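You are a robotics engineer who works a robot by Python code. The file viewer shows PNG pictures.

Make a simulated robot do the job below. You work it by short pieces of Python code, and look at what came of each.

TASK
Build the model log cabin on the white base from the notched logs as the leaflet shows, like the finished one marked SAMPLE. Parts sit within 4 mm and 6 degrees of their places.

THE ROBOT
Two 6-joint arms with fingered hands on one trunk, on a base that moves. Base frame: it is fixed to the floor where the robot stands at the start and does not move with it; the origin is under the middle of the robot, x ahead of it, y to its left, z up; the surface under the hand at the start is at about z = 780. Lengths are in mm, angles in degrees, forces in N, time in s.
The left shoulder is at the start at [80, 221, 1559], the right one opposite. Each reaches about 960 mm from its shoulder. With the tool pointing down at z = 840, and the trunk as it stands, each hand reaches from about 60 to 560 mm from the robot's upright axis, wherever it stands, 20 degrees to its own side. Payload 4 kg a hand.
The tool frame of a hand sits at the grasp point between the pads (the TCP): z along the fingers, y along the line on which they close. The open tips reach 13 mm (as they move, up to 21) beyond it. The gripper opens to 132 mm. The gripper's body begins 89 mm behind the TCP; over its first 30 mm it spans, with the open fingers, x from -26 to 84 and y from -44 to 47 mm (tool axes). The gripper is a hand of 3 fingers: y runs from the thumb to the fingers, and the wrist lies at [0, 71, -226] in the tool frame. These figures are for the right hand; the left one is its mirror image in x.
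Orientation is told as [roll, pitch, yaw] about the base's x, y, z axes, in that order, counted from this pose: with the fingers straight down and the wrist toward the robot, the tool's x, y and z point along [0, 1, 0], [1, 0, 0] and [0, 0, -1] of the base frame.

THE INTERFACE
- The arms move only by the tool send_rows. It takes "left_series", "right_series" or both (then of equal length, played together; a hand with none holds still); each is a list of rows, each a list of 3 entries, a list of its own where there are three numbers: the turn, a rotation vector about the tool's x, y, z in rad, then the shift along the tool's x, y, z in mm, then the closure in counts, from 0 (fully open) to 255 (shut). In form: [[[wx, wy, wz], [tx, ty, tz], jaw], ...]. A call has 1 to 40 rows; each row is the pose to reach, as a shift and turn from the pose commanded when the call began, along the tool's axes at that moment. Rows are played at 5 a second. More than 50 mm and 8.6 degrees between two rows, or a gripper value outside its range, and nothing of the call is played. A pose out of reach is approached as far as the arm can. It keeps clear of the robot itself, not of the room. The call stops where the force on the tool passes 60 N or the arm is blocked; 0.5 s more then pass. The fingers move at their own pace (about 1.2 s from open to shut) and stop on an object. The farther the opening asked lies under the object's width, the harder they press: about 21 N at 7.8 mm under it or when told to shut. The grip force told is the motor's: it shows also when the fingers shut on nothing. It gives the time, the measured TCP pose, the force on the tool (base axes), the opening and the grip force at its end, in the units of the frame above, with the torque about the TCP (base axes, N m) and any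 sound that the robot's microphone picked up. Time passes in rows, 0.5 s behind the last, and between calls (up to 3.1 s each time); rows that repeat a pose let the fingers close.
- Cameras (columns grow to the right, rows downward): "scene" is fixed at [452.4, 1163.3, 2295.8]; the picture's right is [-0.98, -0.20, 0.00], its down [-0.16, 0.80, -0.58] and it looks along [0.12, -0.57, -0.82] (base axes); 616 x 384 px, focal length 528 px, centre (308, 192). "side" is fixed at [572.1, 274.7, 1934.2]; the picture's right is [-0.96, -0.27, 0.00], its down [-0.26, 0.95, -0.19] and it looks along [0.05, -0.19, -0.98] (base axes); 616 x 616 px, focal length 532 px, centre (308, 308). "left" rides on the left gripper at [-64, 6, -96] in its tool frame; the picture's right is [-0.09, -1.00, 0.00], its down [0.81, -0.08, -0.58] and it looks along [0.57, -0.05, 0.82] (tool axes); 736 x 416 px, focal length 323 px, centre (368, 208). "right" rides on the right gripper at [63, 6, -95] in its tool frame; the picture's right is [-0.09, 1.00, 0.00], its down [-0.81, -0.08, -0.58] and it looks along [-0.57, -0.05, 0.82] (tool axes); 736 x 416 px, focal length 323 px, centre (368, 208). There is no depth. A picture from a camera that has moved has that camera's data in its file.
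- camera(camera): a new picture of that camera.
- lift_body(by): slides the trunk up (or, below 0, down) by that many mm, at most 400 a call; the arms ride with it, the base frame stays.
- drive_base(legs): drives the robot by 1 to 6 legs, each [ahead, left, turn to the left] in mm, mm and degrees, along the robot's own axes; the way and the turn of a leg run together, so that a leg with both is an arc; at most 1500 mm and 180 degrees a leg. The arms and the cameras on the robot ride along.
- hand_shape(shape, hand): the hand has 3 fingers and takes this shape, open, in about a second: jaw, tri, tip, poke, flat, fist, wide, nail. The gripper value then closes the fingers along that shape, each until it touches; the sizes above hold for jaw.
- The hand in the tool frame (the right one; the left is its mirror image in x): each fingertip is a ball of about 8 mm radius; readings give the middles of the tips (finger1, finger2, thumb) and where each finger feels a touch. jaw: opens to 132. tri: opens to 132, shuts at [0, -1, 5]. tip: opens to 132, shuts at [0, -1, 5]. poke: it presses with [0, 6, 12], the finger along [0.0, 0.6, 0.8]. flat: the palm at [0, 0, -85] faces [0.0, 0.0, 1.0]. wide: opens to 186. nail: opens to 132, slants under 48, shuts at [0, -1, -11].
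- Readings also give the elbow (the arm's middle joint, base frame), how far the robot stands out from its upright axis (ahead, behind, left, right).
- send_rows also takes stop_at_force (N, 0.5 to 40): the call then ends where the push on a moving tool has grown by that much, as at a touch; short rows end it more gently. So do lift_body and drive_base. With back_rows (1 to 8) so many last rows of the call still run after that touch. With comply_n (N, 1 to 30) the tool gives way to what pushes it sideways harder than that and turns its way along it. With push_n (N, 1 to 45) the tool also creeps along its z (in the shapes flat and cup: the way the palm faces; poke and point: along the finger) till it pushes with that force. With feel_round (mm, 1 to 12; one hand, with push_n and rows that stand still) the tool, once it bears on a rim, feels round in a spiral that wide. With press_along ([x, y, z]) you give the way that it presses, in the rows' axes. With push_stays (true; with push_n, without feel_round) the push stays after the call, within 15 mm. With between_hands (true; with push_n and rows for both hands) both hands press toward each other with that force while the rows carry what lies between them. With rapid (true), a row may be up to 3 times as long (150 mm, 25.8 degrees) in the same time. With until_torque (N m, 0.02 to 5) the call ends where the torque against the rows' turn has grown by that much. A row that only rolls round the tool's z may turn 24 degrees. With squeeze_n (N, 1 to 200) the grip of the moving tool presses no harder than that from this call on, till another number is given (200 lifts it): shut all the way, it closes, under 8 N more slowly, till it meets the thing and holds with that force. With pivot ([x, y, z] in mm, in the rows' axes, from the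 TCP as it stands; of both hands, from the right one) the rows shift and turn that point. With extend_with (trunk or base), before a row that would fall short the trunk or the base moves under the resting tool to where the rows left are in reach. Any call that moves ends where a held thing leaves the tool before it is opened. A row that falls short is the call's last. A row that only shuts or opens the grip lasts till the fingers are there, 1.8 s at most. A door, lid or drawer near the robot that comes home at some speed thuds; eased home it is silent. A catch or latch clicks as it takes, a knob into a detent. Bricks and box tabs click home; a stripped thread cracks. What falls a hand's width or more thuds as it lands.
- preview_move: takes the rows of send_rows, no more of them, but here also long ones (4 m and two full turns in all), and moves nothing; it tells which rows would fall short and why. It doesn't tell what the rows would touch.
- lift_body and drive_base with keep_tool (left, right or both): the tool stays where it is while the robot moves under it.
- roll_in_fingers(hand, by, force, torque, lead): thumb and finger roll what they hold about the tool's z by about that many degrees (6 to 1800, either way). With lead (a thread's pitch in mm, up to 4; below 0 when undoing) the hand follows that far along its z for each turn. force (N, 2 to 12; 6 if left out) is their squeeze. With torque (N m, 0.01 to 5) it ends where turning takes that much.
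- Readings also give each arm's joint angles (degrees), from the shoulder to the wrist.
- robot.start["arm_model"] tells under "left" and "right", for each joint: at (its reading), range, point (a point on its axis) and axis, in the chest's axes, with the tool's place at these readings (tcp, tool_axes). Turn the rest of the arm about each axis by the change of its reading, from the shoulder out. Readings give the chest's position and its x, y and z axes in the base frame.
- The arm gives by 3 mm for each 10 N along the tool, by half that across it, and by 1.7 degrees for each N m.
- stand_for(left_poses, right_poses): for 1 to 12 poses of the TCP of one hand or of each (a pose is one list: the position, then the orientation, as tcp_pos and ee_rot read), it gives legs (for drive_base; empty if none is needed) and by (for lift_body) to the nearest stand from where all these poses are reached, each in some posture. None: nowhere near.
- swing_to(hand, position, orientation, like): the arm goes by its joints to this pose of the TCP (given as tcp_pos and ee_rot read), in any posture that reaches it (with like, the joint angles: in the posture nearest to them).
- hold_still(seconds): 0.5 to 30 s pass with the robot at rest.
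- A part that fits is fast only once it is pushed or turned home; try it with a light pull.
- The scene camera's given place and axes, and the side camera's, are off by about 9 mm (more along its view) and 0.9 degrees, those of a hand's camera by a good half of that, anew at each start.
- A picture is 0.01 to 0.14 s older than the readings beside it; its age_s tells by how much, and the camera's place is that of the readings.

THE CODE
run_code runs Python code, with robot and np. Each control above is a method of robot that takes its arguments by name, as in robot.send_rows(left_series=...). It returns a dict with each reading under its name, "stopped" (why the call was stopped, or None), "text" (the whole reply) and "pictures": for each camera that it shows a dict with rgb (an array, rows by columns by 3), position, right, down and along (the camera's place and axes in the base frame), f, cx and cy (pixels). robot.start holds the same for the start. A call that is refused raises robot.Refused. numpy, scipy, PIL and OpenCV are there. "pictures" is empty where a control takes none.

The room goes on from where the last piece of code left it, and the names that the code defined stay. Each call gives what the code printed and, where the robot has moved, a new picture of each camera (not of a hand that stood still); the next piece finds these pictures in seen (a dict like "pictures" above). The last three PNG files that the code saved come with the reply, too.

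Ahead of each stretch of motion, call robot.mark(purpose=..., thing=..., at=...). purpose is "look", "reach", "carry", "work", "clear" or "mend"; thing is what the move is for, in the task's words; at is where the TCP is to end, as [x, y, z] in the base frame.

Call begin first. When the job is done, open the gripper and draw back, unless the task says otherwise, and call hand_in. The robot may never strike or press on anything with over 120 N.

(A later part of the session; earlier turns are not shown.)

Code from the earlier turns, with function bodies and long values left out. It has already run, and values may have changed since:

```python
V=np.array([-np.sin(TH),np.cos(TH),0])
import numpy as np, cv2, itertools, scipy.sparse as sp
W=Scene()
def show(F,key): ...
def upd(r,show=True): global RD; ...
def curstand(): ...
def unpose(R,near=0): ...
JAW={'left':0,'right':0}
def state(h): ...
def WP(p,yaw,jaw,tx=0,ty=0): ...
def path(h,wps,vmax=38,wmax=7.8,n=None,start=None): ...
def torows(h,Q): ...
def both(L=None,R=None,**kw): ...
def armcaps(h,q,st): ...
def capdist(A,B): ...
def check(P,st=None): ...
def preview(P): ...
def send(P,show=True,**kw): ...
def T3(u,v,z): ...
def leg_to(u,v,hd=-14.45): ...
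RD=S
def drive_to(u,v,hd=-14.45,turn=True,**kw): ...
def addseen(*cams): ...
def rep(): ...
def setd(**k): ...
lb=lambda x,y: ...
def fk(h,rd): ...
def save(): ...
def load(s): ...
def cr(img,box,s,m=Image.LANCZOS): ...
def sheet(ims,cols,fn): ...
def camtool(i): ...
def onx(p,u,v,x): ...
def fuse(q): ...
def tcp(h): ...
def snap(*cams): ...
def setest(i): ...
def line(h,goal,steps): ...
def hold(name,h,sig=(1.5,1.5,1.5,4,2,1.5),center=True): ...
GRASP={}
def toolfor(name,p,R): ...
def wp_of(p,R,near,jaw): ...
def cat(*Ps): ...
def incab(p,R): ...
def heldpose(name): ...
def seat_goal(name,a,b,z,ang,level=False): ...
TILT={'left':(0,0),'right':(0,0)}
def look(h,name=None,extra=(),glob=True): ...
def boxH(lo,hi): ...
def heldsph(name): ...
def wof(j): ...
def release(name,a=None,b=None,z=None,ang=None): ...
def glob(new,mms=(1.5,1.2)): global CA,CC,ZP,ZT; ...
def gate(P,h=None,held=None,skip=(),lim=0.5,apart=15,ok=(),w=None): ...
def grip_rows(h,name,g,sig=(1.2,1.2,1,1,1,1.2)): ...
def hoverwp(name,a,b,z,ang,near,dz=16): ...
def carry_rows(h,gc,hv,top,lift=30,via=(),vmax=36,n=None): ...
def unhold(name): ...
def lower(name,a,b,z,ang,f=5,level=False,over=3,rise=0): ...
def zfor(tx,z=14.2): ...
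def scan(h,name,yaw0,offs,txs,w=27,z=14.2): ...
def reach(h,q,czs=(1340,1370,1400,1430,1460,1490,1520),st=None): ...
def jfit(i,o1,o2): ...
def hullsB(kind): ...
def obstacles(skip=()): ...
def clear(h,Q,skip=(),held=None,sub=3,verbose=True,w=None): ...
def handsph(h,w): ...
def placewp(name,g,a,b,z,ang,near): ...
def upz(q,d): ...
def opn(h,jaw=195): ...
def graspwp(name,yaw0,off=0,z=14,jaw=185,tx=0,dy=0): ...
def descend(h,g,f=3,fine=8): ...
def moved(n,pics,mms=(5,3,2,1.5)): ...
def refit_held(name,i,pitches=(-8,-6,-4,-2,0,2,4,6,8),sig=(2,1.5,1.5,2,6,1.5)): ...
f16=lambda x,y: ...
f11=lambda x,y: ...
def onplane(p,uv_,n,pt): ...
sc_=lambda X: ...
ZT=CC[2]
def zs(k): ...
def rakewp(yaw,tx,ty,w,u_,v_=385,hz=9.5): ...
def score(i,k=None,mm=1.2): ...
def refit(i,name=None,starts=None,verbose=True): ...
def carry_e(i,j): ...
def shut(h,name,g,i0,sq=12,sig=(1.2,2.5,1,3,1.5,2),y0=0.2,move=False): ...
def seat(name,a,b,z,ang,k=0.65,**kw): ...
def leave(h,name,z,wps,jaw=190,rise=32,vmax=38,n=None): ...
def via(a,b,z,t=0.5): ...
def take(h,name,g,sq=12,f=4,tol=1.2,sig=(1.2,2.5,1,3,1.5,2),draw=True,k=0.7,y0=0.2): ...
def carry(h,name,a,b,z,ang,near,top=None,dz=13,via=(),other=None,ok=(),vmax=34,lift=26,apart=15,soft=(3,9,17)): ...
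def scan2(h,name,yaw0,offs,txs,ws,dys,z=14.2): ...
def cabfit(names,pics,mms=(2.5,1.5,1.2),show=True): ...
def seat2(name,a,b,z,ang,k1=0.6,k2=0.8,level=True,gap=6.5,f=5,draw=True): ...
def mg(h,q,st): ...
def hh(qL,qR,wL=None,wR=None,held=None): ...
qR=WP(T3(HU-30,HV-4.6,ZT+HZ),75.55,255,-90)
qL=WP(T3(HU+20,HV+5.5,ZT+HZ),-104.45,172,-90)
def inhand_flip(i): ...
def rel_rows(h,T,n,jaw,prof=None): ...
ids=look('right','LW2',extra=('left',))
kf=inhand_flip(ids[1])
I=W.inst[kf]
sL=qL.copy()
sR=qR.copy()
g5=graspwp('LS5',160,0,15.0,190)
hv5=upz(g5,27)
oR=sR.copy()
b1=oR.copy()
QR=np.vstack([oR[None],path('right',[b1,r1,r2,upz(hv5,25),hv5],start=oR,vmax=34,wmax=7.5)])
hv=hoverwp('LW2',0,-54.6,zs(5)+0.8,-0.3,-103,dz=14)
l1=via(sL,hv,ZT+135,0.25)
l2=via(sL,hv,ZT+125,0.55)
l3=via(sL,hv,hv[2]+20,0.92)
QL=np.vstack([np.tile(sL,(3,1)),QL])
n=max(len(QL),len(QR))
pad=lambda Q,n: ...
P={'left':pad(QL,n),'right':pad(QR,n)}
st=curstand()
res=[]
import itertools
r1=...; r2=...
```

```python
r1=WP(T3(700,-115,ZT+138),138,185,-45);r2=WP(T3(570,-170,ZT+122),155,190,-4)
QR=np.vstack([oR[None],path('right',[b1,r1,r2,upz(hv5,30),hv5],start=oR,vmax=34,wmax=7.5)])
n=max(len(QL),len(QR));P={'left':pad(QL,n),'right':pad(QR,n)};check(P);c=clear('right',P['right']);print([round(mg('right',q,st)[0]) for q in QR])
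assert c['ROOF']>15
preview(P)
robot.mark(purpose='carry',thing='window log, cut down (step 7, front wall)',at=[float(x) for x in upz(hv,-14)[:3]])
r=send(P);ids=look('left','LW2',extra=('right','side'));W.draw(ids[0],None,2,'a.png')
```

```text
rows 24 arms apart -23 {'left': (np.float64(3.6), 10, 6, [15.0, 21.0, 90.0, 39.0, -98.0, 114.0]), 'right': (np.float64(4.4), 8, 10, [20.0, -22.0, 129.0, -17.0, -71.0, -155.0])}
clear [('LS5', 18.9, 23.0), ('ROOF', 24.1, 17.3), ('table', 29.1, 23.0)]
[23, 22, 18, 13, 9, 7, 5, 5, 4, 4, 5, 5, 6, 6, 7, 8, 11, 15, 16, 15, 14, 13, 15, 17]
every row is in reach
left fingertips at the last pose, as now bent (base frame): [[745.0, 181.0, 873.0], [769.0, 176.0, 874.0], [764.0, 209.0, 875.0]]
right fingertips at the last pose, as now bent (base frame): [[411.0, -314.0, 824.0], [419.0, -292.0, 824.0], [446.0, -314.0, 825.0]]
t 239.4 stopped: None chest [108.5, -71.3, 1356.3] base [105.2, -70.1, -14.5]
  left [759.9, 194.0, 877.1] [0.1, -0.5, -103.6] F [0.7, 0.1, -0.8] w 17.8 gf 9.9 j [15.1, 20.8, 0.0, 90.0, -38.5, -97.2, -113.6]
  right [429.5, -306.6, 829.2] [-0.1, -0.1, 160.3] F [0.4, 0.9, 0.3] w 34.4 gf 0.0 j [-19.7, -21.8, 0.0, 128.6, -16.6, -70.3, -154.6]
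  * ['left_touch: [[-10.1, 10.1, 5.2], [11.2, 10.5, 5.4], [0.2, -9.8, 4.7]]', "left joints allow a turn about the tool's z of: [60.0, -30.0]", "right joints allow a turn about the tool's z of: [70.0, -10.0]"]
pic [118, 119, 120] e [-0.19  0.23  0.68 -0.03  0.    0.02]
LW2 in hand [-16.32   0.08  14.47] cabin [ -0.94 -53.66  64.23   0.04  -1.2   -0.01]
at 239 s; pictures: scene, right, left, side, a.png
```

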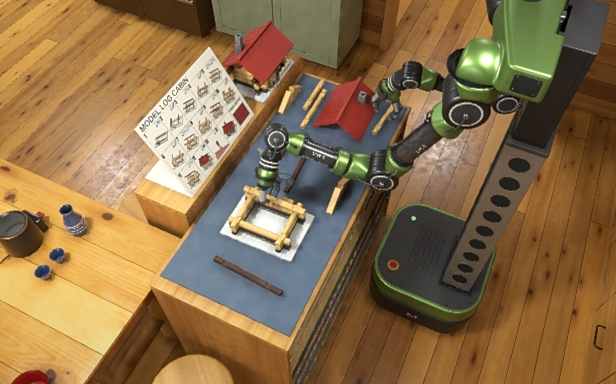

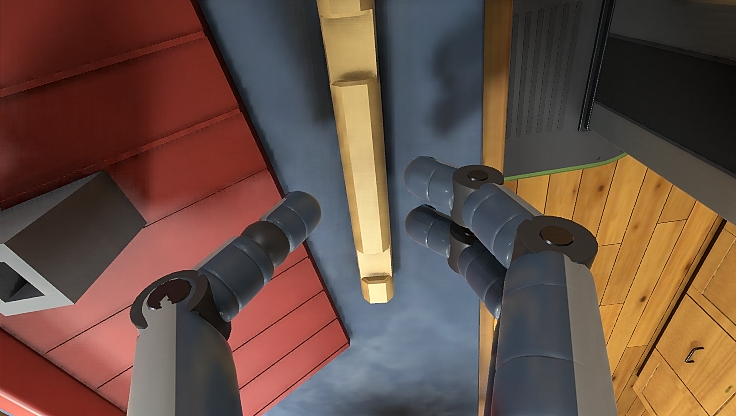

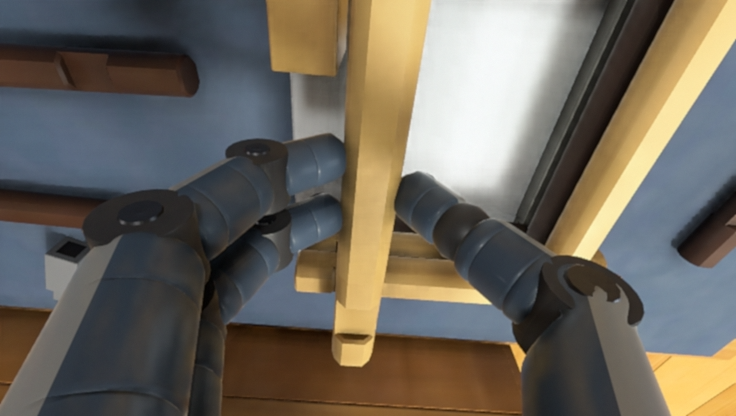

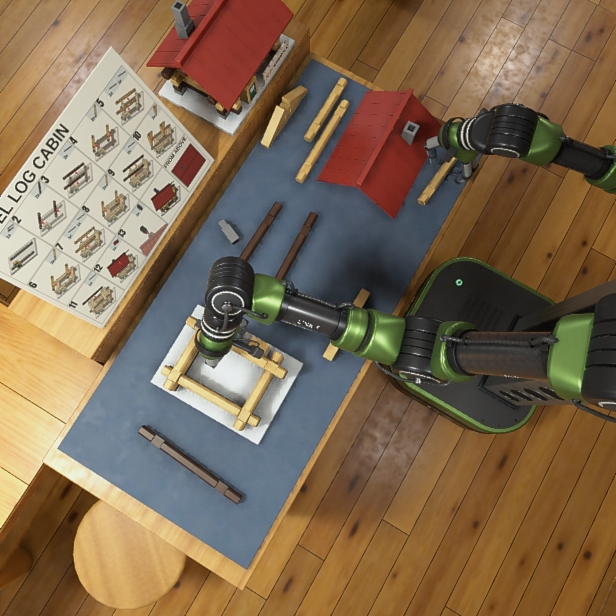

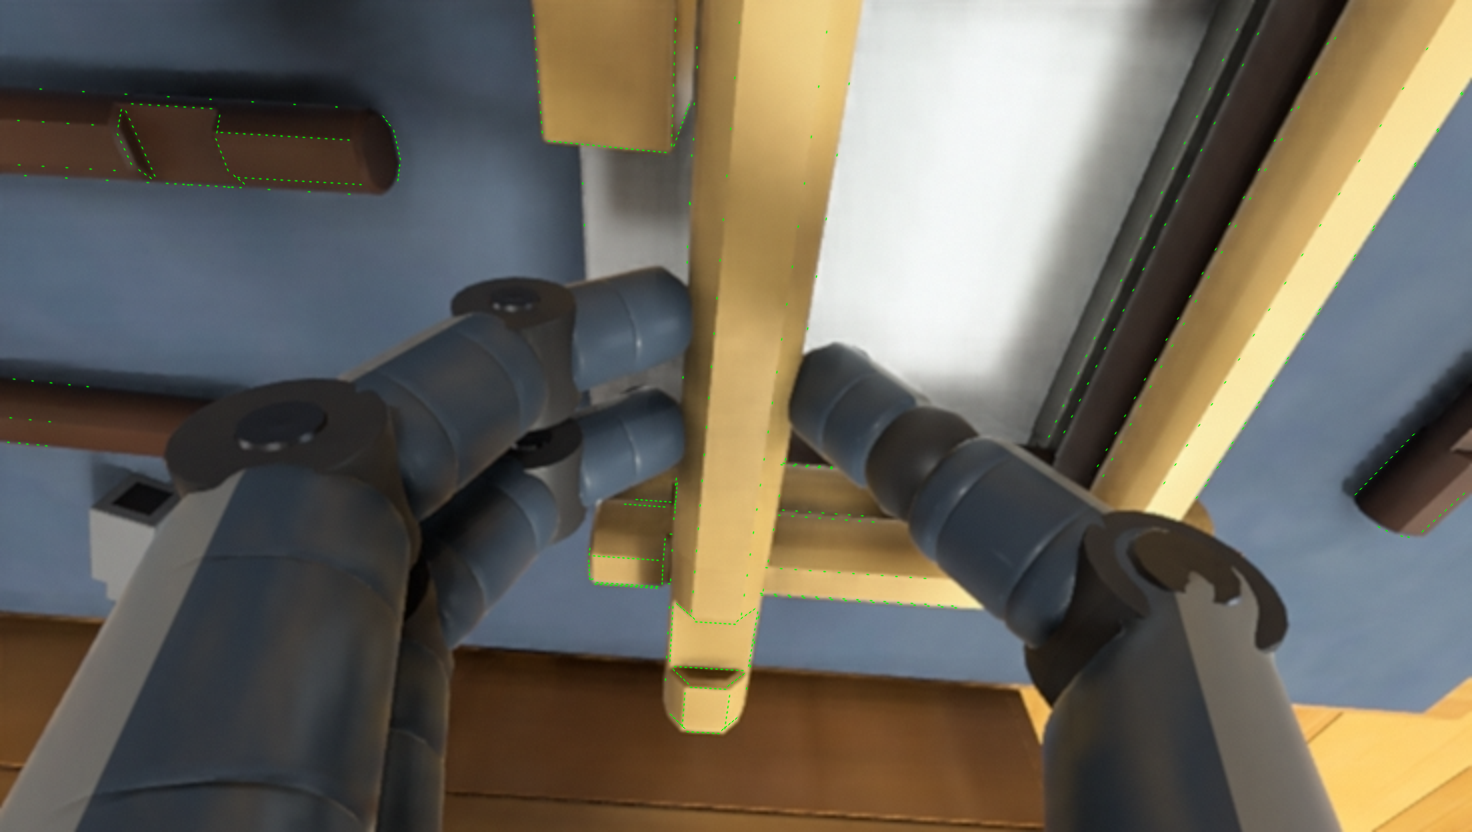

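```python
moved('DL3',[ids[0],ids[2]],mms=(2.5,1.5,1.2));cabfit(['LS3','LS4'],[ids[0],ids[2]],mms=(1.5,1.2));setest(ids[0])
ids=seat2('LW2',0,-54.6,zs(5)+0.8,-0.3)
```

```text
DL3 moved [-0.1 -0.5  0. ] 0.1
LS3 [80.87  0.22 42.58 89.81 -0.   -0.  ]
LS4 [-79.97   0.61  41.6  -89.95   0.    -0.  ]
pic [121] e [-0.08  0.03 -0.2  -0.05 -0.02 -0.01]
LW2 in hand [-16.44   0.09  14.48] cabin [  0.34 -54.42  59.37  -0.04  -0.25  -0.1 ]
shift [-0.29 -0.16 -7.27 -0.26  0.   -0.  ]
t 242.6 stopped: stopped in row 8 (left hand): the force on the tool changed by as much as was asked; the commanded pose now lies on the row's line, as far along as the tool got chest [108.3, -71.4, 1356.3] base [105.2, -70.1, -14.5]
  left [760.4, 193.4, 866.4] [-1.1, -0.5, -104.0] F [0.4, 0.3, 2.1] w 18.1 gf 9.9 j [14.9, 21.1, 0.0, 87.6, -38.6, -96.3, -113.4]
  right [429.7, -306.6, 829.3] [-0.1, -0.1, 160.3] F [-0.5, 0.4, -0.1] w 34.4 gf 0.1 j [-19.7, -21.8, 0.0, 128.6, -16.6, -70.3, -154.6]
  * ['left_touch: [[-12.1, 9.6, 4.8], [11.1, 10.3, 4.8], [-0.1, -9.7, 4.1]]', "left joints allow a turn about the tool's z of: [60.0, -30.0]", "stopped in row 8 (left hand): the force on the tool changed by as much as was asked; the commanded pose now lies on the row's line, as far along as the tool got"]
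height over seat 1.0 torque [0.03, 0.01, -0.01]
pic [122] e [-0.36 -0.08  0.21 -0.07 -0.04 -0.06]
LW2 in hand [-16.37  -0.07  14.58] cabin [ -0.43 -53.81  53.27  -0.12   0.46  -0.06]
at 243 s; pictures: scene, left, side, a.png
```

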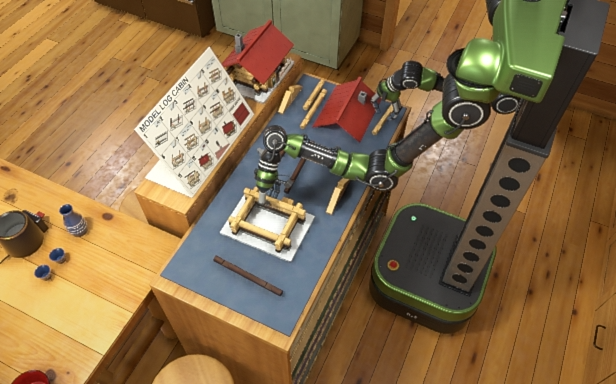

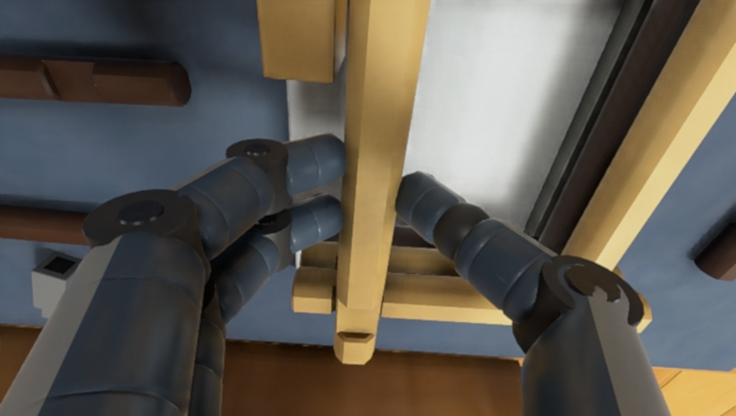

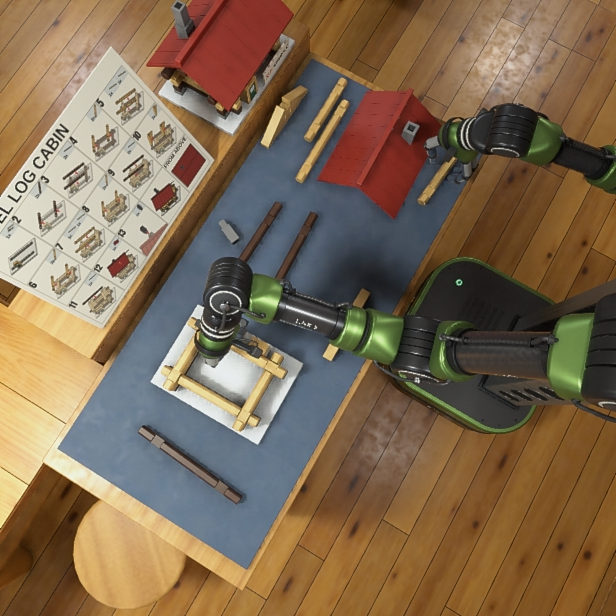

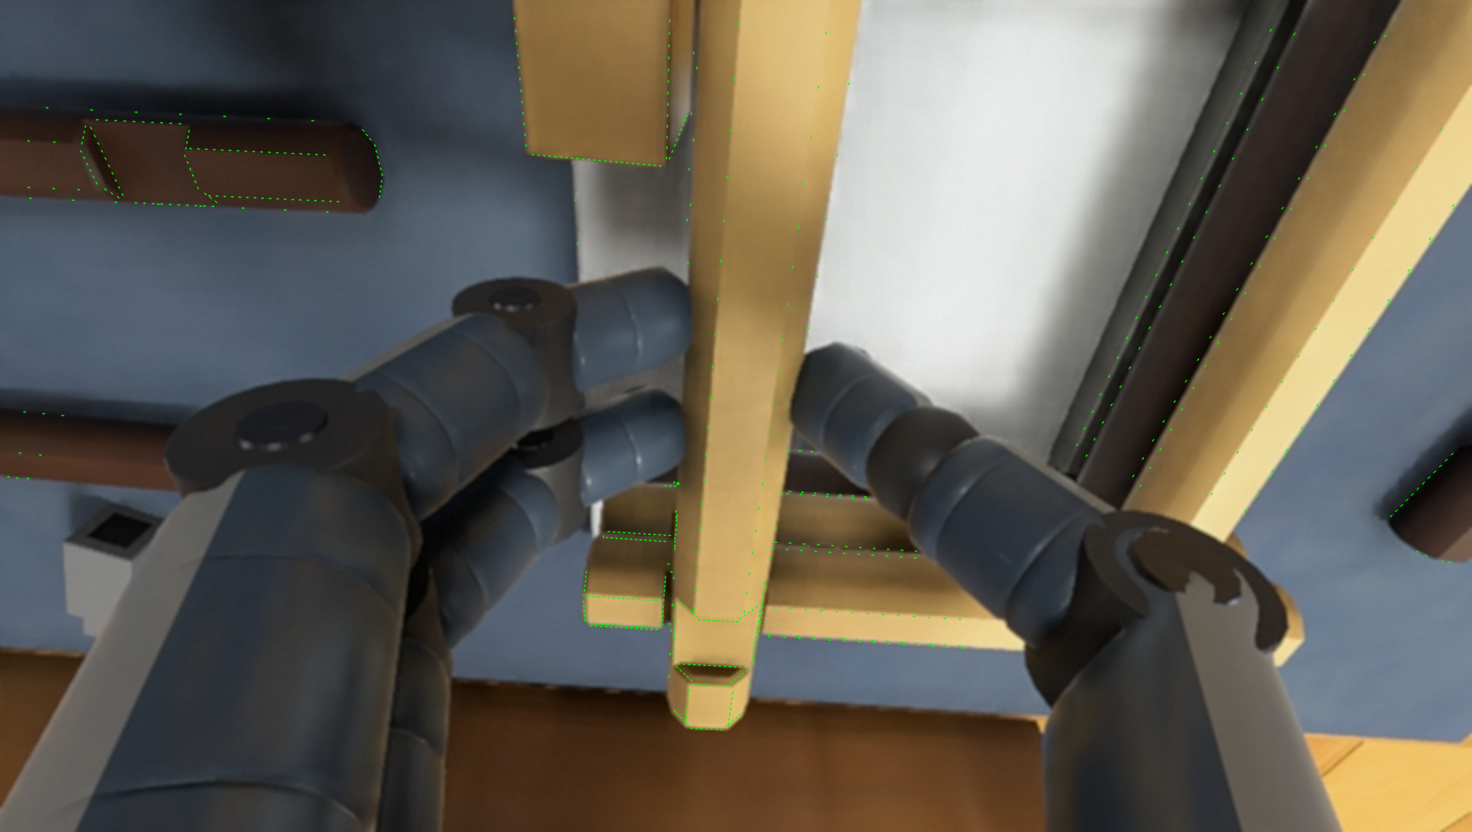

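```python
i=snap('right')[0];W.fit([i],mms=(2.5,1.5,1.2),cams=False,dims=False,free=[]);moved('LS5',[i],mms=(2,1.2));moved('ROOF',[i],mms=(2,1.2));setest(i)
g5=graspwp('LS5',160,0,15.2,190);print((g5-state('right')).round(1))
gl=graspwp('LL2',-193,29,zfor(3,14.8),201,-3,0.5);hv=upz(gl,28);s=opn('left',190)
QL=leave('left','LW2',zs(5)+1,[via(s,hv,ZT+115,0.3),via(s,hv,ZT+100,0.8),upz(hv,18),hv],jaw=192,rise=34,vmax=38)
s5=state('right');g2=g5.copy();g2[:2]=s5[:2]+0.7*(g5[:2]-s5[:2]);R0_=descend('right',g2)
QR=np.vstack([R0_,np.tile(R0_[-1],(len(QL)-len(R0_),1))])
P={'left':QL,'right':QR};gate(P,ok=('LW2',));print([round(mg('left',q,st)[0]) for q in QL])
robot.mark(purpose='reach',thing='plain light log (step 7, back wall) and a light short log',at=[float(x) for x in gl[:3]])
r=send(P);idr=look('right');d=g5-state('right');print('right to go',d.round(1))
ids=look('left',extra=('side',));moved('LL2',ids[:1],mms=(2,1.2));moved('LS6',ids[:1],mms=(2,1.2));setest(ids[0]);W.draw(ids[0],None,2,'a.png')
gl=graspwp('LL2',-193,29,zfor(3,14.8),201,-3,0.5);print((gl-state('left')).round(1))
```

```text
LS5 moved [-0.   0.3  0. ] -0.0
ROOF moved [0.  0.1 0. ] 0.0
[ -1.    0.3 -25.4  -0.    0.1   0.2   0. ]
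rows 17 arms apart 90 {'left': (np.float64(14.9), 2, 7, [-28.0, 32.0, 66.0, 19.0, -66.0, 147.0]), 'right': (np.float64(17.3), 0, 1, [20.0, -22.0, 125.0, -17.0, -67.0, -153.0])}
clear [('LW2', 5.8, 0.0), ('LW1', 13.6, 0.0), ('BASE', 14.4, 0.0), ('LS6', 16.9, 16.0), ('LL2', 18.0, 16.0), ('ROOF', 26.3, 16.0), ('table', 29.6, 16.0)]
clear [('table', 2.3, 7.0), ('LS5', 6.1, 7.0), ('ROOF', 12.1, 7.0)]
[18, 16, 15, 16, 17, 18, 19, 21, 23, 25, 27, 30, 30, 28, 25, 24, 25]
t 247.3 stopped: None chest [108.6, -72.5, 1355.7] base [105.2, -70.1, -14.5]
  left [715.2, -281.6, 828.6] [-0.1, -2.7, 166.8] F [-0.3, -0.6, 0.2] w 29.6 gf 0.1 j [-28.5, 31.1, 0.0, 66.0, -19.6, -65.0, -146.9]
  right [428.6, -306.2, 805.0] [-0.2, 0.0, 160.3] F [-0.3, 0.1, -1.4] w 34.4 gf 0.1 j [-20.2, -22.7, 0.0, 124.9, -17.5, -66.0, -152.7]
  * ["left joints allow a turn about the tool's z of: [20.0, -70.0]", "right joints allow a turn about the tool's z of: [80.0, -10.0]"]
pic [124] e [ 0.13  0.3  -0.65 -0.01  0.    0.01]
right to go [ 1.  -0.5 -0.2 -0.1  0.1  0.3  0. ]
pic [125, 126] e [ 0.78  0.58 -0.31  0.01  0.01  0.01]
LL2 moved [-0.1  1.   0. ] -0.1
LS6 moved [-0.  -0.3  0. ] -0.1
[ -1.4  -0.  -24.2  -0.1  -0.3   0.1   0. ]
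at 247 s; pictures: scene, right, left, side, a.png
```

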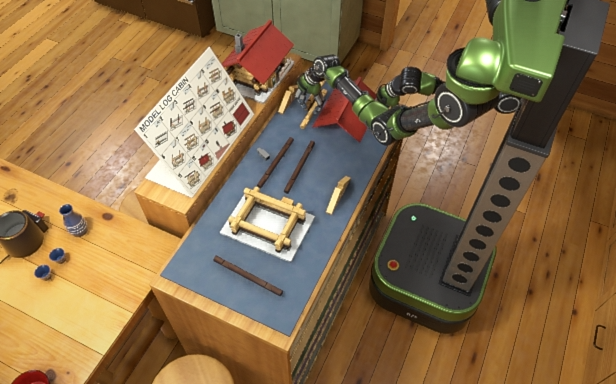

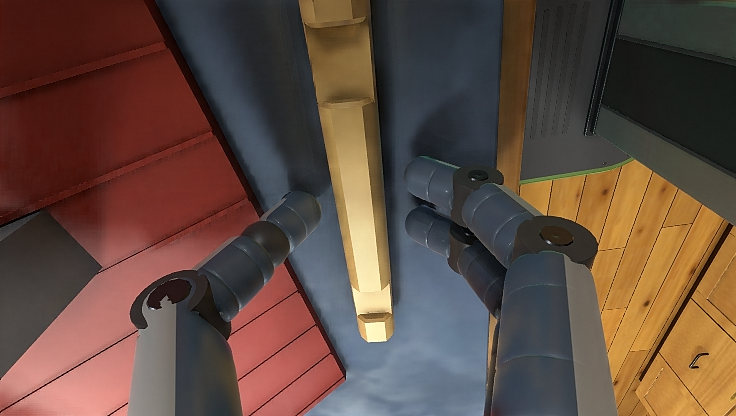

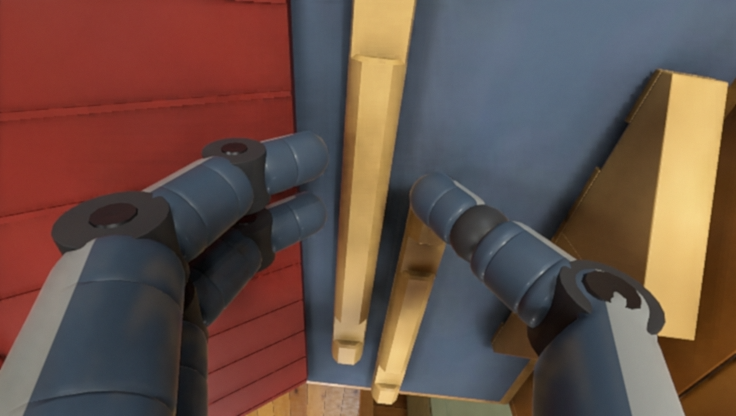

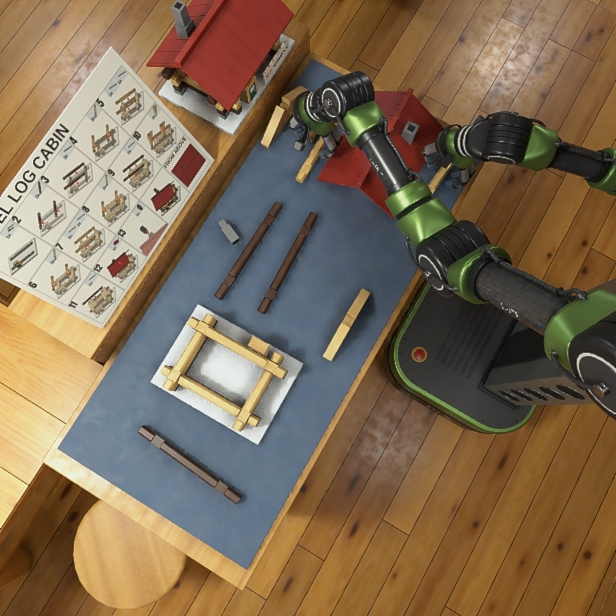

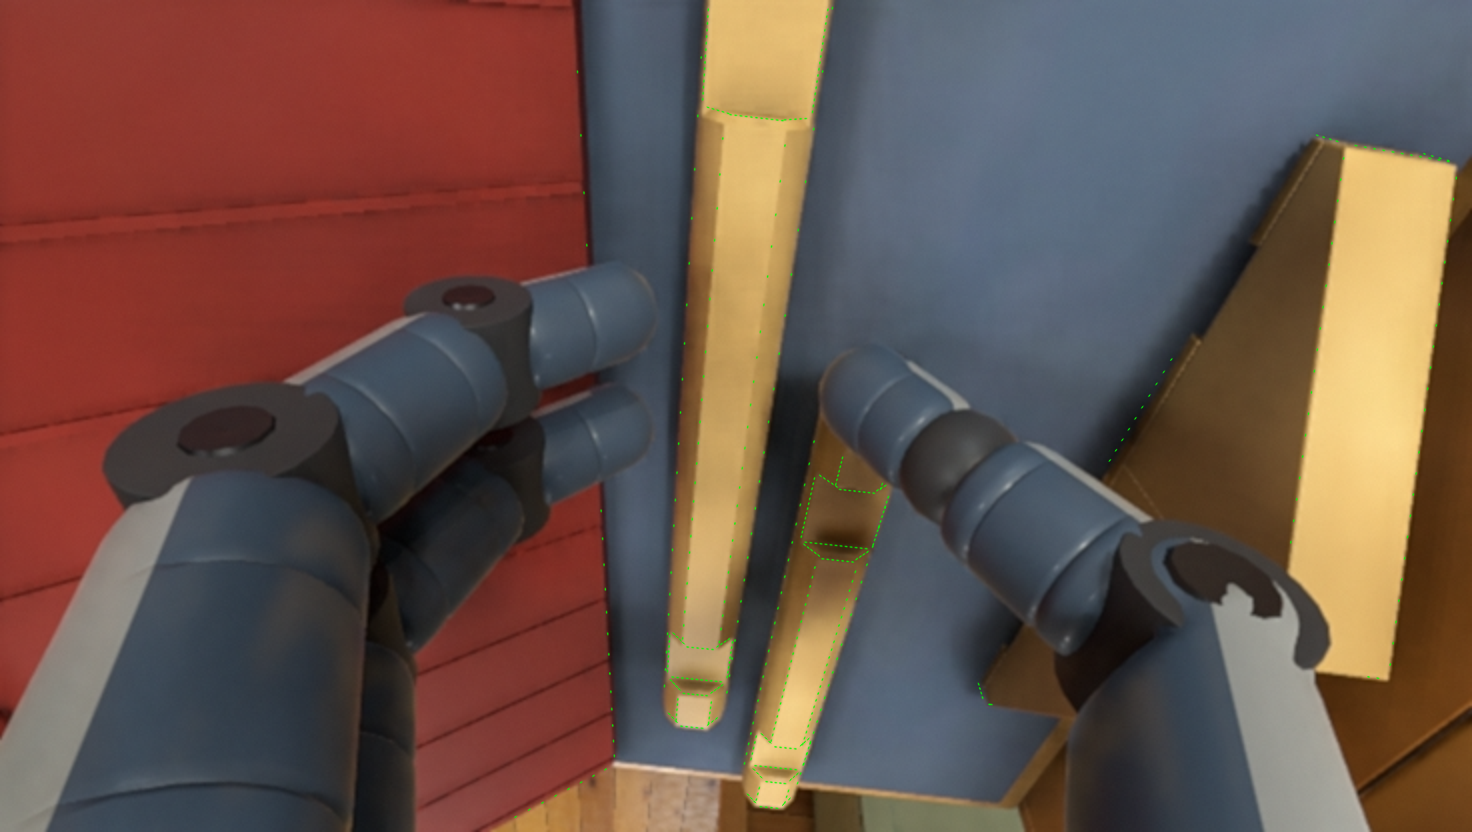

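```python
def reg_held(h,name,g,sig=(1.2,2.5,1,3,1.5,2),y0=0.2):
    hold(name,h,sig=sig);TILT[h]=tuple(g[4:6]);k=W.world[name];I=W.inst[k];c=I['p']+I['R']@[0,0,9.5]
    if I['kind'] in 'SMLW':I['p'][1]+=(y0-c[1]);I['p0']=I['p'].copy()
    ids=snap(h);q=W.pics[ids[0]];q['e'][:]=0;q['e'][:3]=GRASP[h][0]-W.tool(q,h)[0]
    W.fit(ids,mms=(3,2,1.5,1.2),cams=False,dims=False,free=[k]);setest(ids[0])
    I=W.inst[k];print(name,'in hand',(I['p']+I['R']@[0,0,9.5]).round(2),'cabin',incab(*heldpose(name)),'score',round(score(ids[0],k)));return ids
s=state('left');g2=gl.copy();g2[:2]=s[:2]+0.7*(gl[:2]-s[:2]);Q=descend('left',g2);clear('left',Q)
r=send({'left':Q},stop_at_force=4);ids=look('left');idr=look('right');d=gl-state('left');print(d.round(1))
if abs(d[2])<1.6 and np.hypot(*d[:2])<2.5:
    GRASP['left']=tcp('left');GRASP['right']=tcp('right')
    r=send({'left':opn('left',255)[None],'right':opn('right',255)[None]},squeeze_n=10)
    ids=reg_held('left','LL2',gl);idr=reg_held('right','LS5',g5)
W.draw(ids[0],None,2,'a.png');W.draw(idr[0],None,2,'b.png')
```

```text
clear [('table', 1.6, 8.0), ('LL2', 2.9, 8.0), ('ROOF', 4.1, 8.0), ('LS6', 8.7, 7.0), ('G2', 33.4, 8.0)]
t 249.5 stopped: None chest [108.6, -72.5, 1355.7] base [105.2, -70.1, -14.5]
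  left [716.3, -280.6, 806.1] [-0.1, -3.4, 166.9] F [0.3, -0.3, -0.5] w 29.6 gf 0.1 j [-28.4, 31.6, 0.0, 61.3, -19.8, -61.4, -145.6]
  right [428.4, -306.2, 804.9] [-0.2, -0.1, 160.3] F [0.0, 0.1, 1.1] w 34.4 gf 0.1 j [-20.2, -22.7, 0.0, 124.9, -17.4, -66.0, -152.7]
  * ["left joints allow a turn about the tool's z of: [20.0, -60.0]"]
pic [127] e [-0.09 -0.42 -0.21  0.03 -0.03 -0.06]
pic [128] e [ 0.17  0.29 -0.59 -0.02  0.    0.02]
[-1.3  0.7 -0.7 -0.1  0.3  0.1  0. ]
t 251.1 stopped: None chest [108.5, -72.5, 1355.7] base [105.2, -70.1, -14.5]
  left [716.3, -280.6, 806.2] [-0.1, -3.4, 166.9] F [0.8, 0.2, -1.2] w 17.5 gf 10.1 j [-28.4, 31.6, 0.0, 61.3, -19.7, -61.4, -145.6]
  right [428.4, -306.2, 804.8] [-0.2, -0.1, 160.3] F [-0.6, 0.2, 0.5] w 17.6 gf 10.1 j [-20.2, -22.7, 0.0, 124.9, -17.4, -66.0, -152.7]
  * ['left_mean force: [0.13, 0.12, 0.35]', 'left_touch: [[-11.3, 10.9, 6.5], [12.0, 11.1, 6.0], [0.2, -8.0, 4.8]]', 'right_mean force: [-0.17, 0.09, 0.26]', 'right_touch: [[11.2, 10.9, 6.1], [-11.8, 11.0, 5.0], [0.4, -8.7, 4.1]]', "left joints allow a turn about the tool's z of: [20.0, -60.0]", "right joints allow a turn about the tool's z of: [80.0, -10.0]"]
LL2 in hand [28.54  1.67  6.49] cabin [  81.72 -554.65   -9.58   89.82    0.1    -3.01] score 95
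LS5 in hand [-0.11  0.49  5.63] cabin [-191.91 -616.74   -9.88   84.68   -0.27   -1.99] score 110
at 251 s; pictures: scene, right, left, side, a.png, b.png
```

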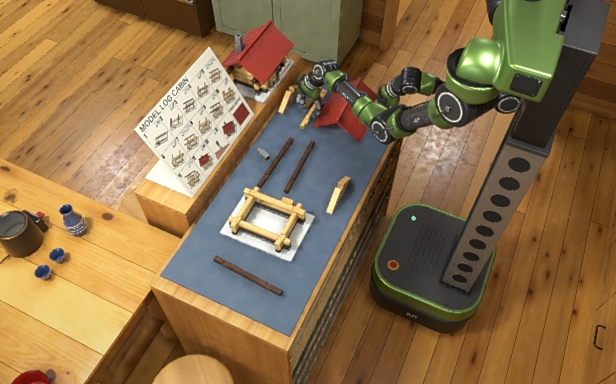

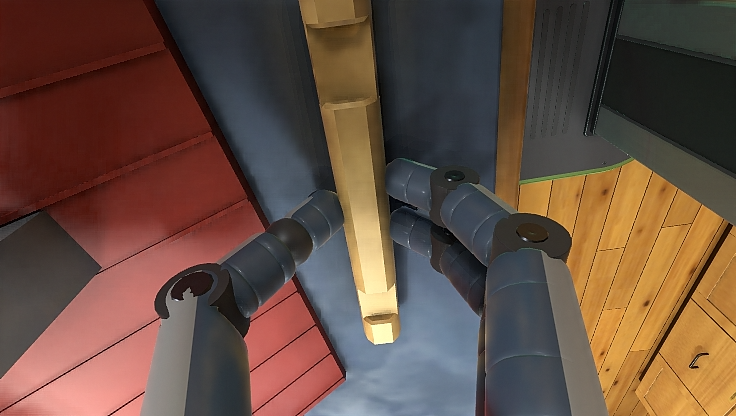

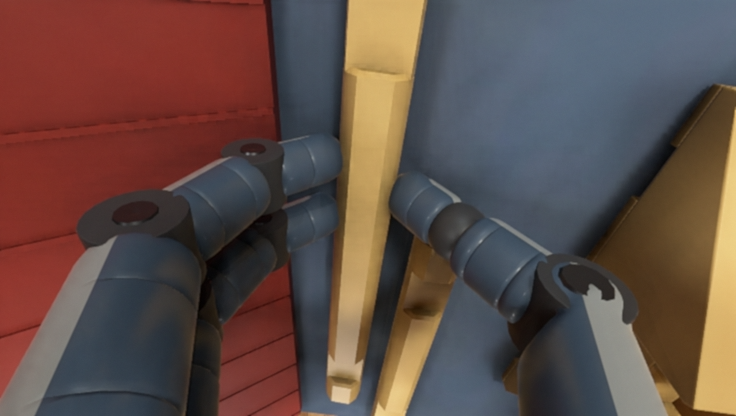

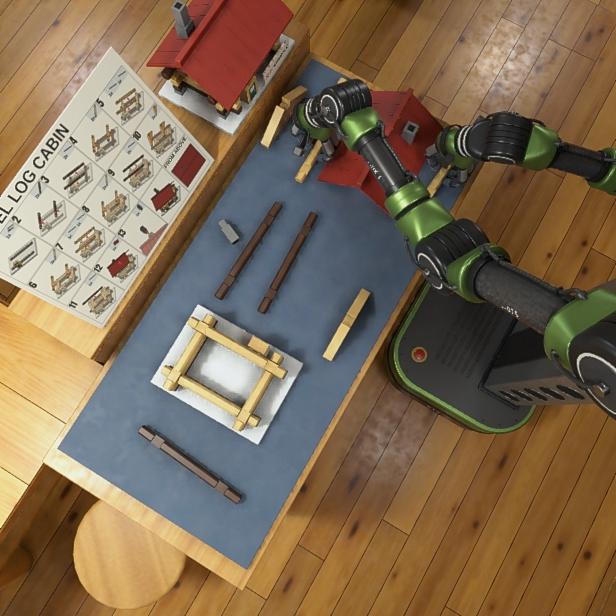

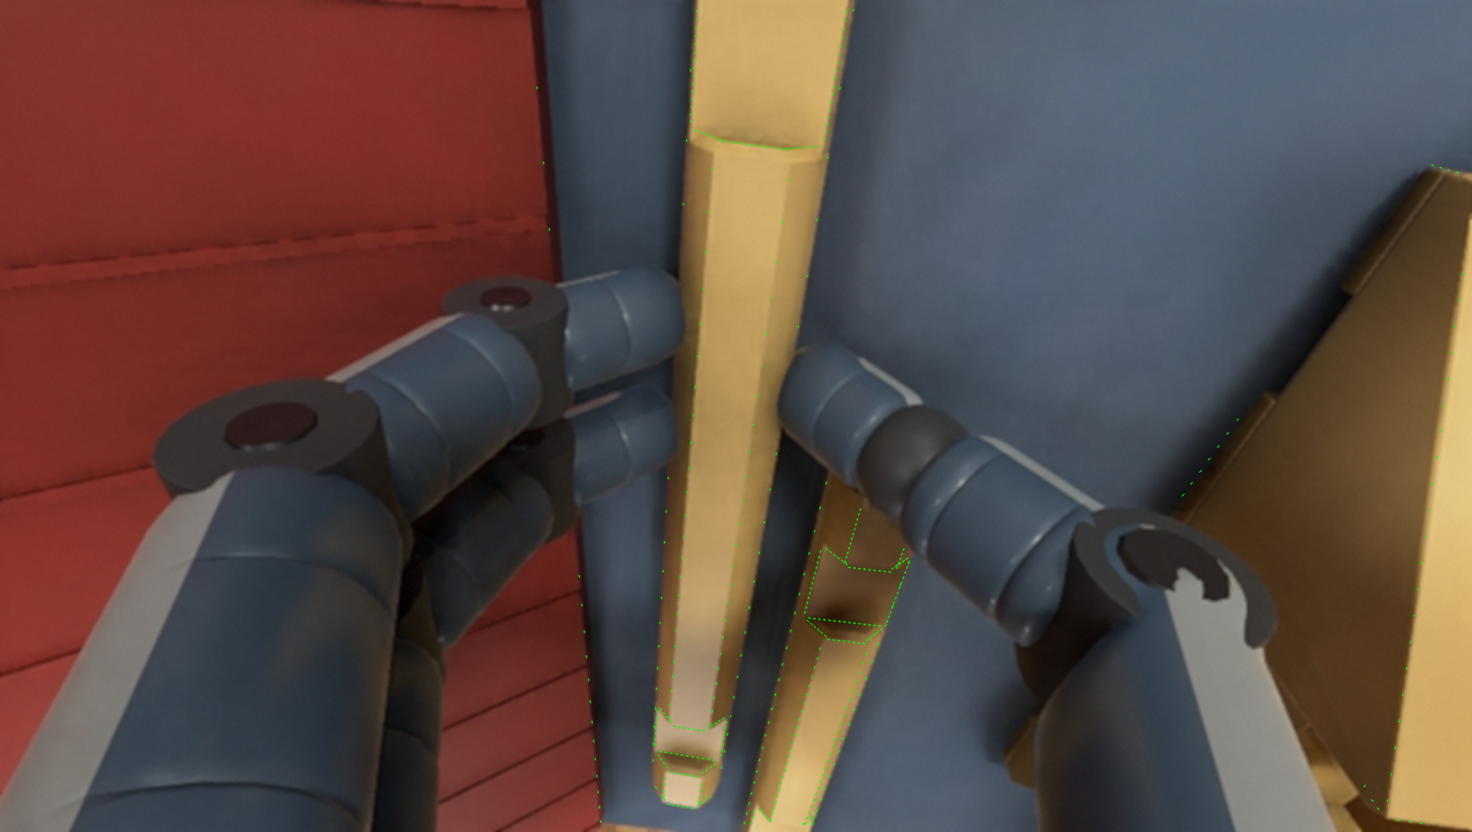

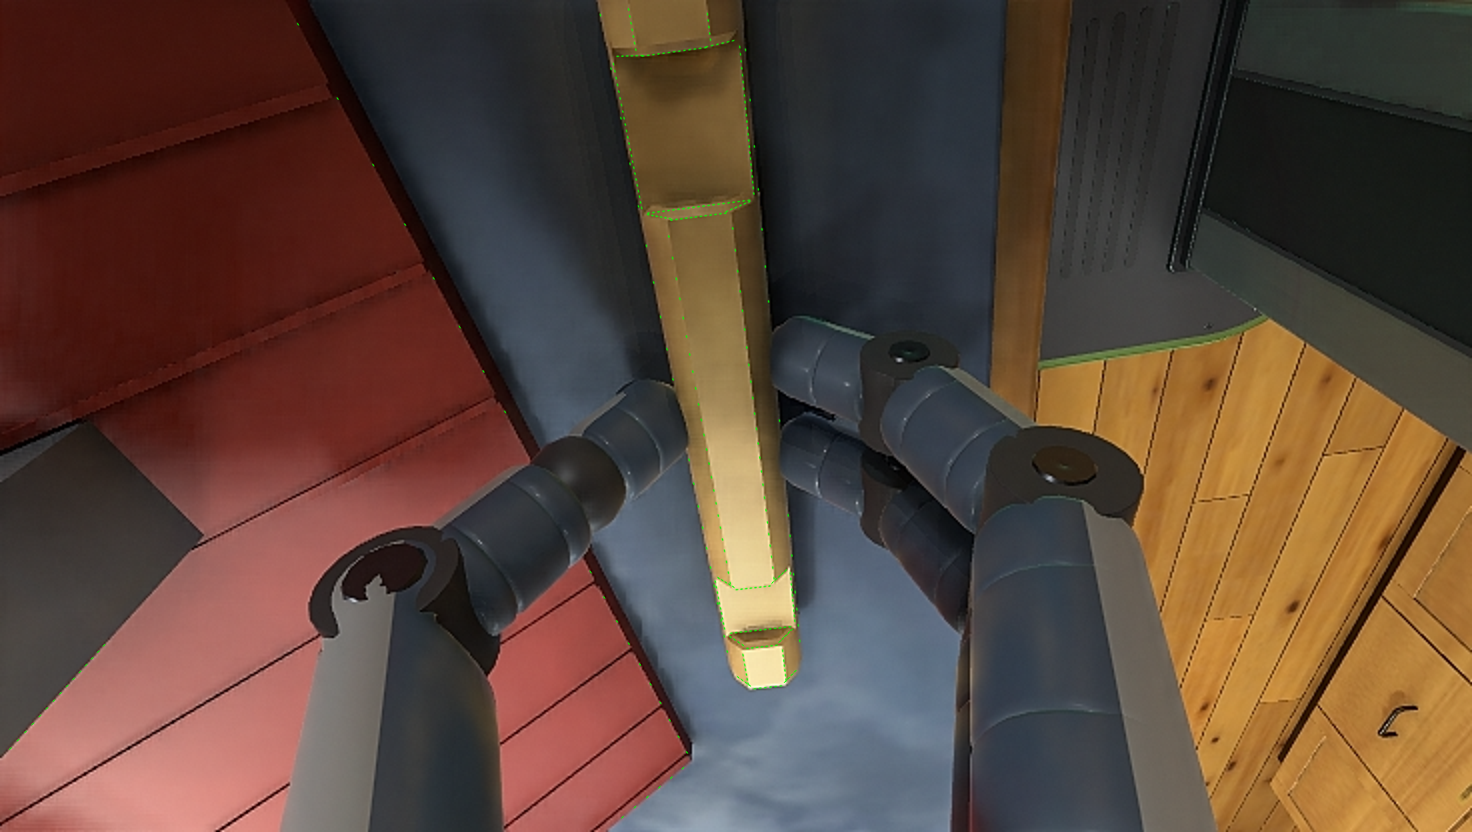

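```python
hv=hoverwp('LL2',0.2,55.4,zs(5)+1,179.8,-103,dz=14);gc=opn('left',255);print(hv.round(1))
m1=via(gc,hv,ZT+85,0.17);m2=via(gc,hv,ZT+118,0.6)
P,hv=carry('left','LL2',0.2,55.4,zs(5)+1,179.8,-103,dz=14,via=[m1,m2],top=ZT+124,vmax=34,lift=28)
print([round(mg('left',q,st)[0]) for q in P['left']])
robot.mark(purpose='carry',thing='plain light log (step 7, back wall)',at=[float(x) for x in upz(hv,-14)[:3]])
r=send(P);ids=look('left','LL2',extra=('side',));refit_held('LL2',ids[0],pitches=(-3,-2,-1,0,1,2,3),sig=(2,1.5,1.5,2,2,1.5));W.draw(ids[0],None,2,'a.png')
```

```text
[ 743.1  312.1  881.2 -103.2   -6.3   -0.2  255. ]
rows 24 arms apart 91 {'left': (np.float64(18.7), 19, 6, [31.0, 23.0, 88.0, 29.0, -93.0, 126.0])}
clear [('*table', 2.7, 0.0), ('table', 5.5, 0.0), ('*LS3', 8.2, 23.0), ('LS6', 8.5, 0.0), ('*LS4', 9.1, 23.0), ('ROOF', 11.5, 0.0), ('*LS6', 11.5, 0.0)]
[26, 26, 25, 24, 24, 26, 27, 28, 29, 29, 27, 25, 23, 22, 20, 20, 19, 19, 19, 19, 19, 19, 20, 22]
t 257.2 stopped: None chest [108.9, -69.7, 1356.3] base [105.2, -70.1, -14.5]
  left [742.9, 311.3, 882.6] [-0.3, -6.0, -103.4] F [-0.5, 0.2, -0.8] w 17.6 gf 10.0 j [30.9, 22.6, 0.0, 89.1, -29.1, -93.0, -126.2]
  right [428.2, -306.2, 804.9] [-0.1, -0.1, 160.3] F [0.5, 0.1, -0.3] w 17.1 gf 9.8 j [-20.2, -22.6, 0.0, 124.9, -17.5, -66.0, -152.7]
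  * ['left_touch: [[-11.8, 11.3, 6.4], [12.6, 10.9, 6.2], [-0.3, -8.7, 4.9]]', 'right_touch: [[11.1, 9.5, 5.1], [-11.9, 10.0, 4.2], [-0.2, -10.3, 4.5]]', "left joints allow a turn about the tool's z of: [40.0, -40.0]"]
pic [131, 132] e [-1.59 -0.44  0.03 -0.07 -0.06 -0.07]
LL2 in hand [28.45  0.13 16.14] cabin [ -1.16  54.46  66.74 179.92  -0.62   1.05]
-3 49; -2 49; -1 57; 0 71; 1 60; 2 54; 3 54; 
 LL2 [28.37  0.21 15.99] [ -1.24  54.41  66.9  179.91  -0.69   1.49]
at 257 s; pictures: scene, left, side, a.png
```

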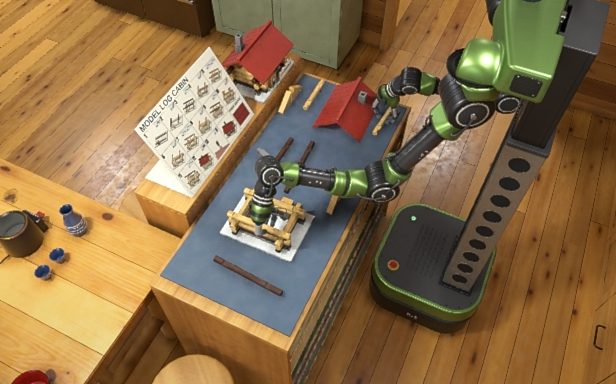

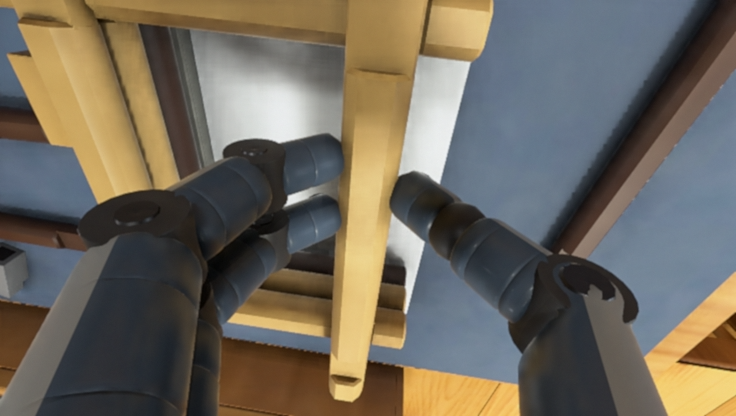

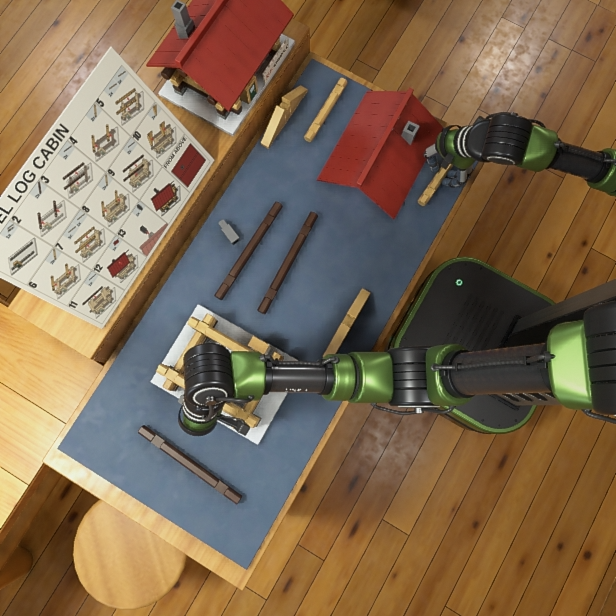

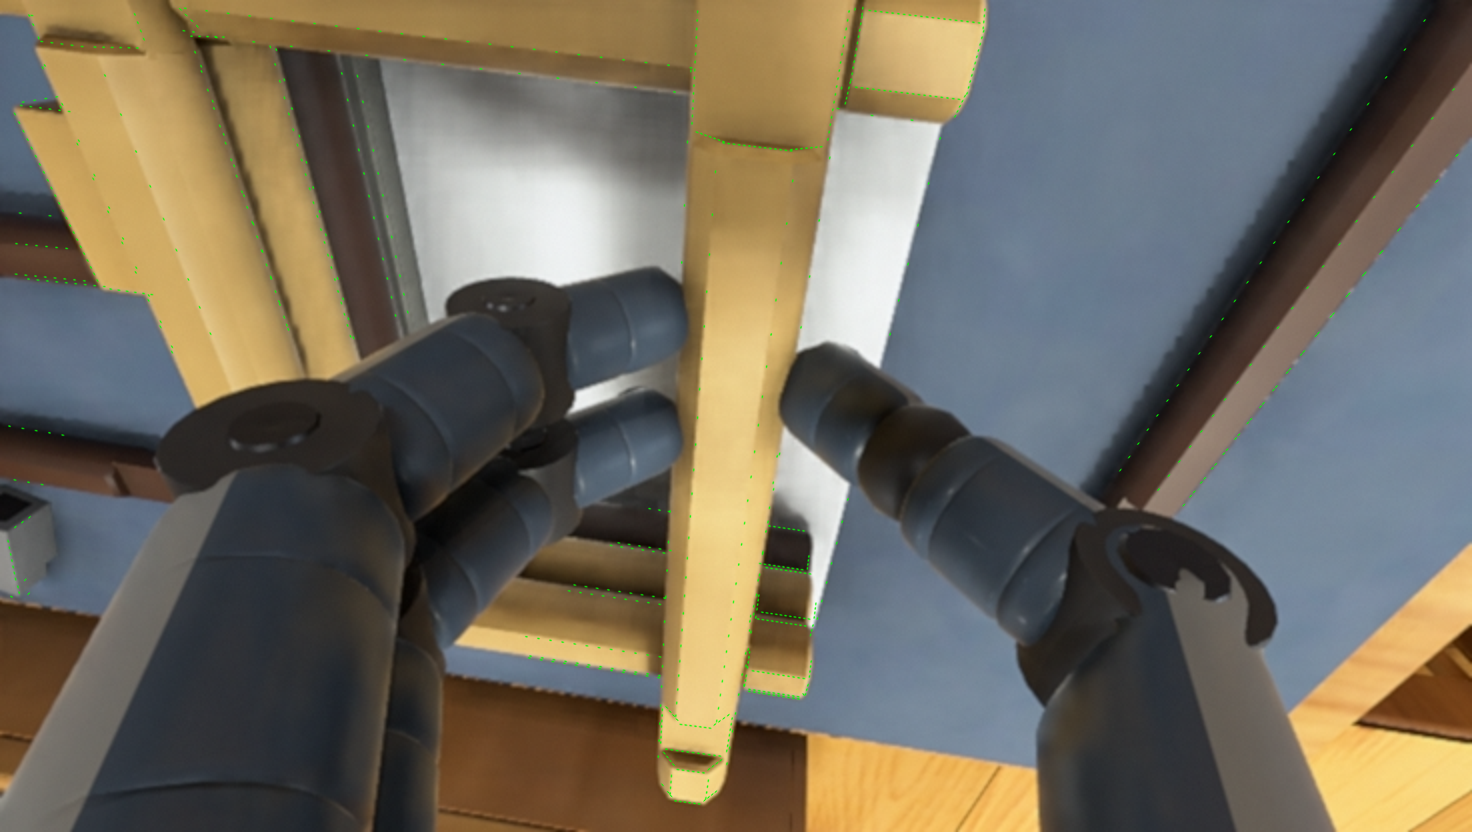

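```python
cabfit(['LW2','LS4'],[ids[0]],mms=(2,1.5,1.2));setest(ids[0])
ids=seat2('LL2',0.2,55.4,zs(5)+1,179.8)
```

```text
LW2 [  0.05 -53.05  52.67  -0.35   0.     0.  ]
LS4 [-80.24   0.78  41.92 -89.78   0.     0.  ]
pic [133] e [-0.22 -0.69  0.27 -0.02 -0.04  0.  ]
LL2 in hand [28.27  0.24 15.8 ] cabin [  -0.03   54.11   60.26 -179.97    0.18    0.36]
shift [ 0.46  1.04 -7.96 -0.23 -0.    0.  ]
t 260.8 stopped: stopped in row 9 (left hand): the force on the tool changed by as much as was asked; the commanded pose now lies on the row's line, as far along as the tool got chest [108.7, -69.9, 1356.3] base [105.2, -70.1, -14.5]
  left [743.1, 313.2, 868.9] [0.8, -5.0, -103.5] F [0.5, -0.4, 1.5] w 17.9 gf 10.3 j [30.7, 21.4, 0.0, 88.2, -29.6, -89.9, -124.4]
  right [428.3, -306.3, 804.9] [-0.1, -0.1, 160.3] F [0.2, 0.6, -0.8] w 17.3 gf 10.9 j [-20.2, -22.6, 0.0, 124.9, -17.5, -66.1, -152.7]
  * ['left_touch: [[-11.5, 10.5, 6.4], [11.4, 10.7, 6.3], [0.1, -9.7, 5.3]]', 'right_touch: [[11.3, 10.0, 5.3], [-11.8, 10.0, 3.6], [0.6, -10.0, 3.8]]', "left joints allow a turn about the tool's z of: [40.0, -40.0]", "stopped in row 9 (left hand): the force on the tool changed by as much as was asked; the commanded pose now lies on the row's line, as far along as the tool got"]
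height over seat 2.2 torque [-0.05, -0.01, -0.01]
pic [134] e [-0.9  -0.24 -0.52 -0.13  0.03 -0.02]
LL2 in hand [28.23  0.28 15.85] cabin [ -0.23  56.26  52.88 179.88  -0.08   0.88]
at 261 s; pictures: scene, left, side, a.png
```

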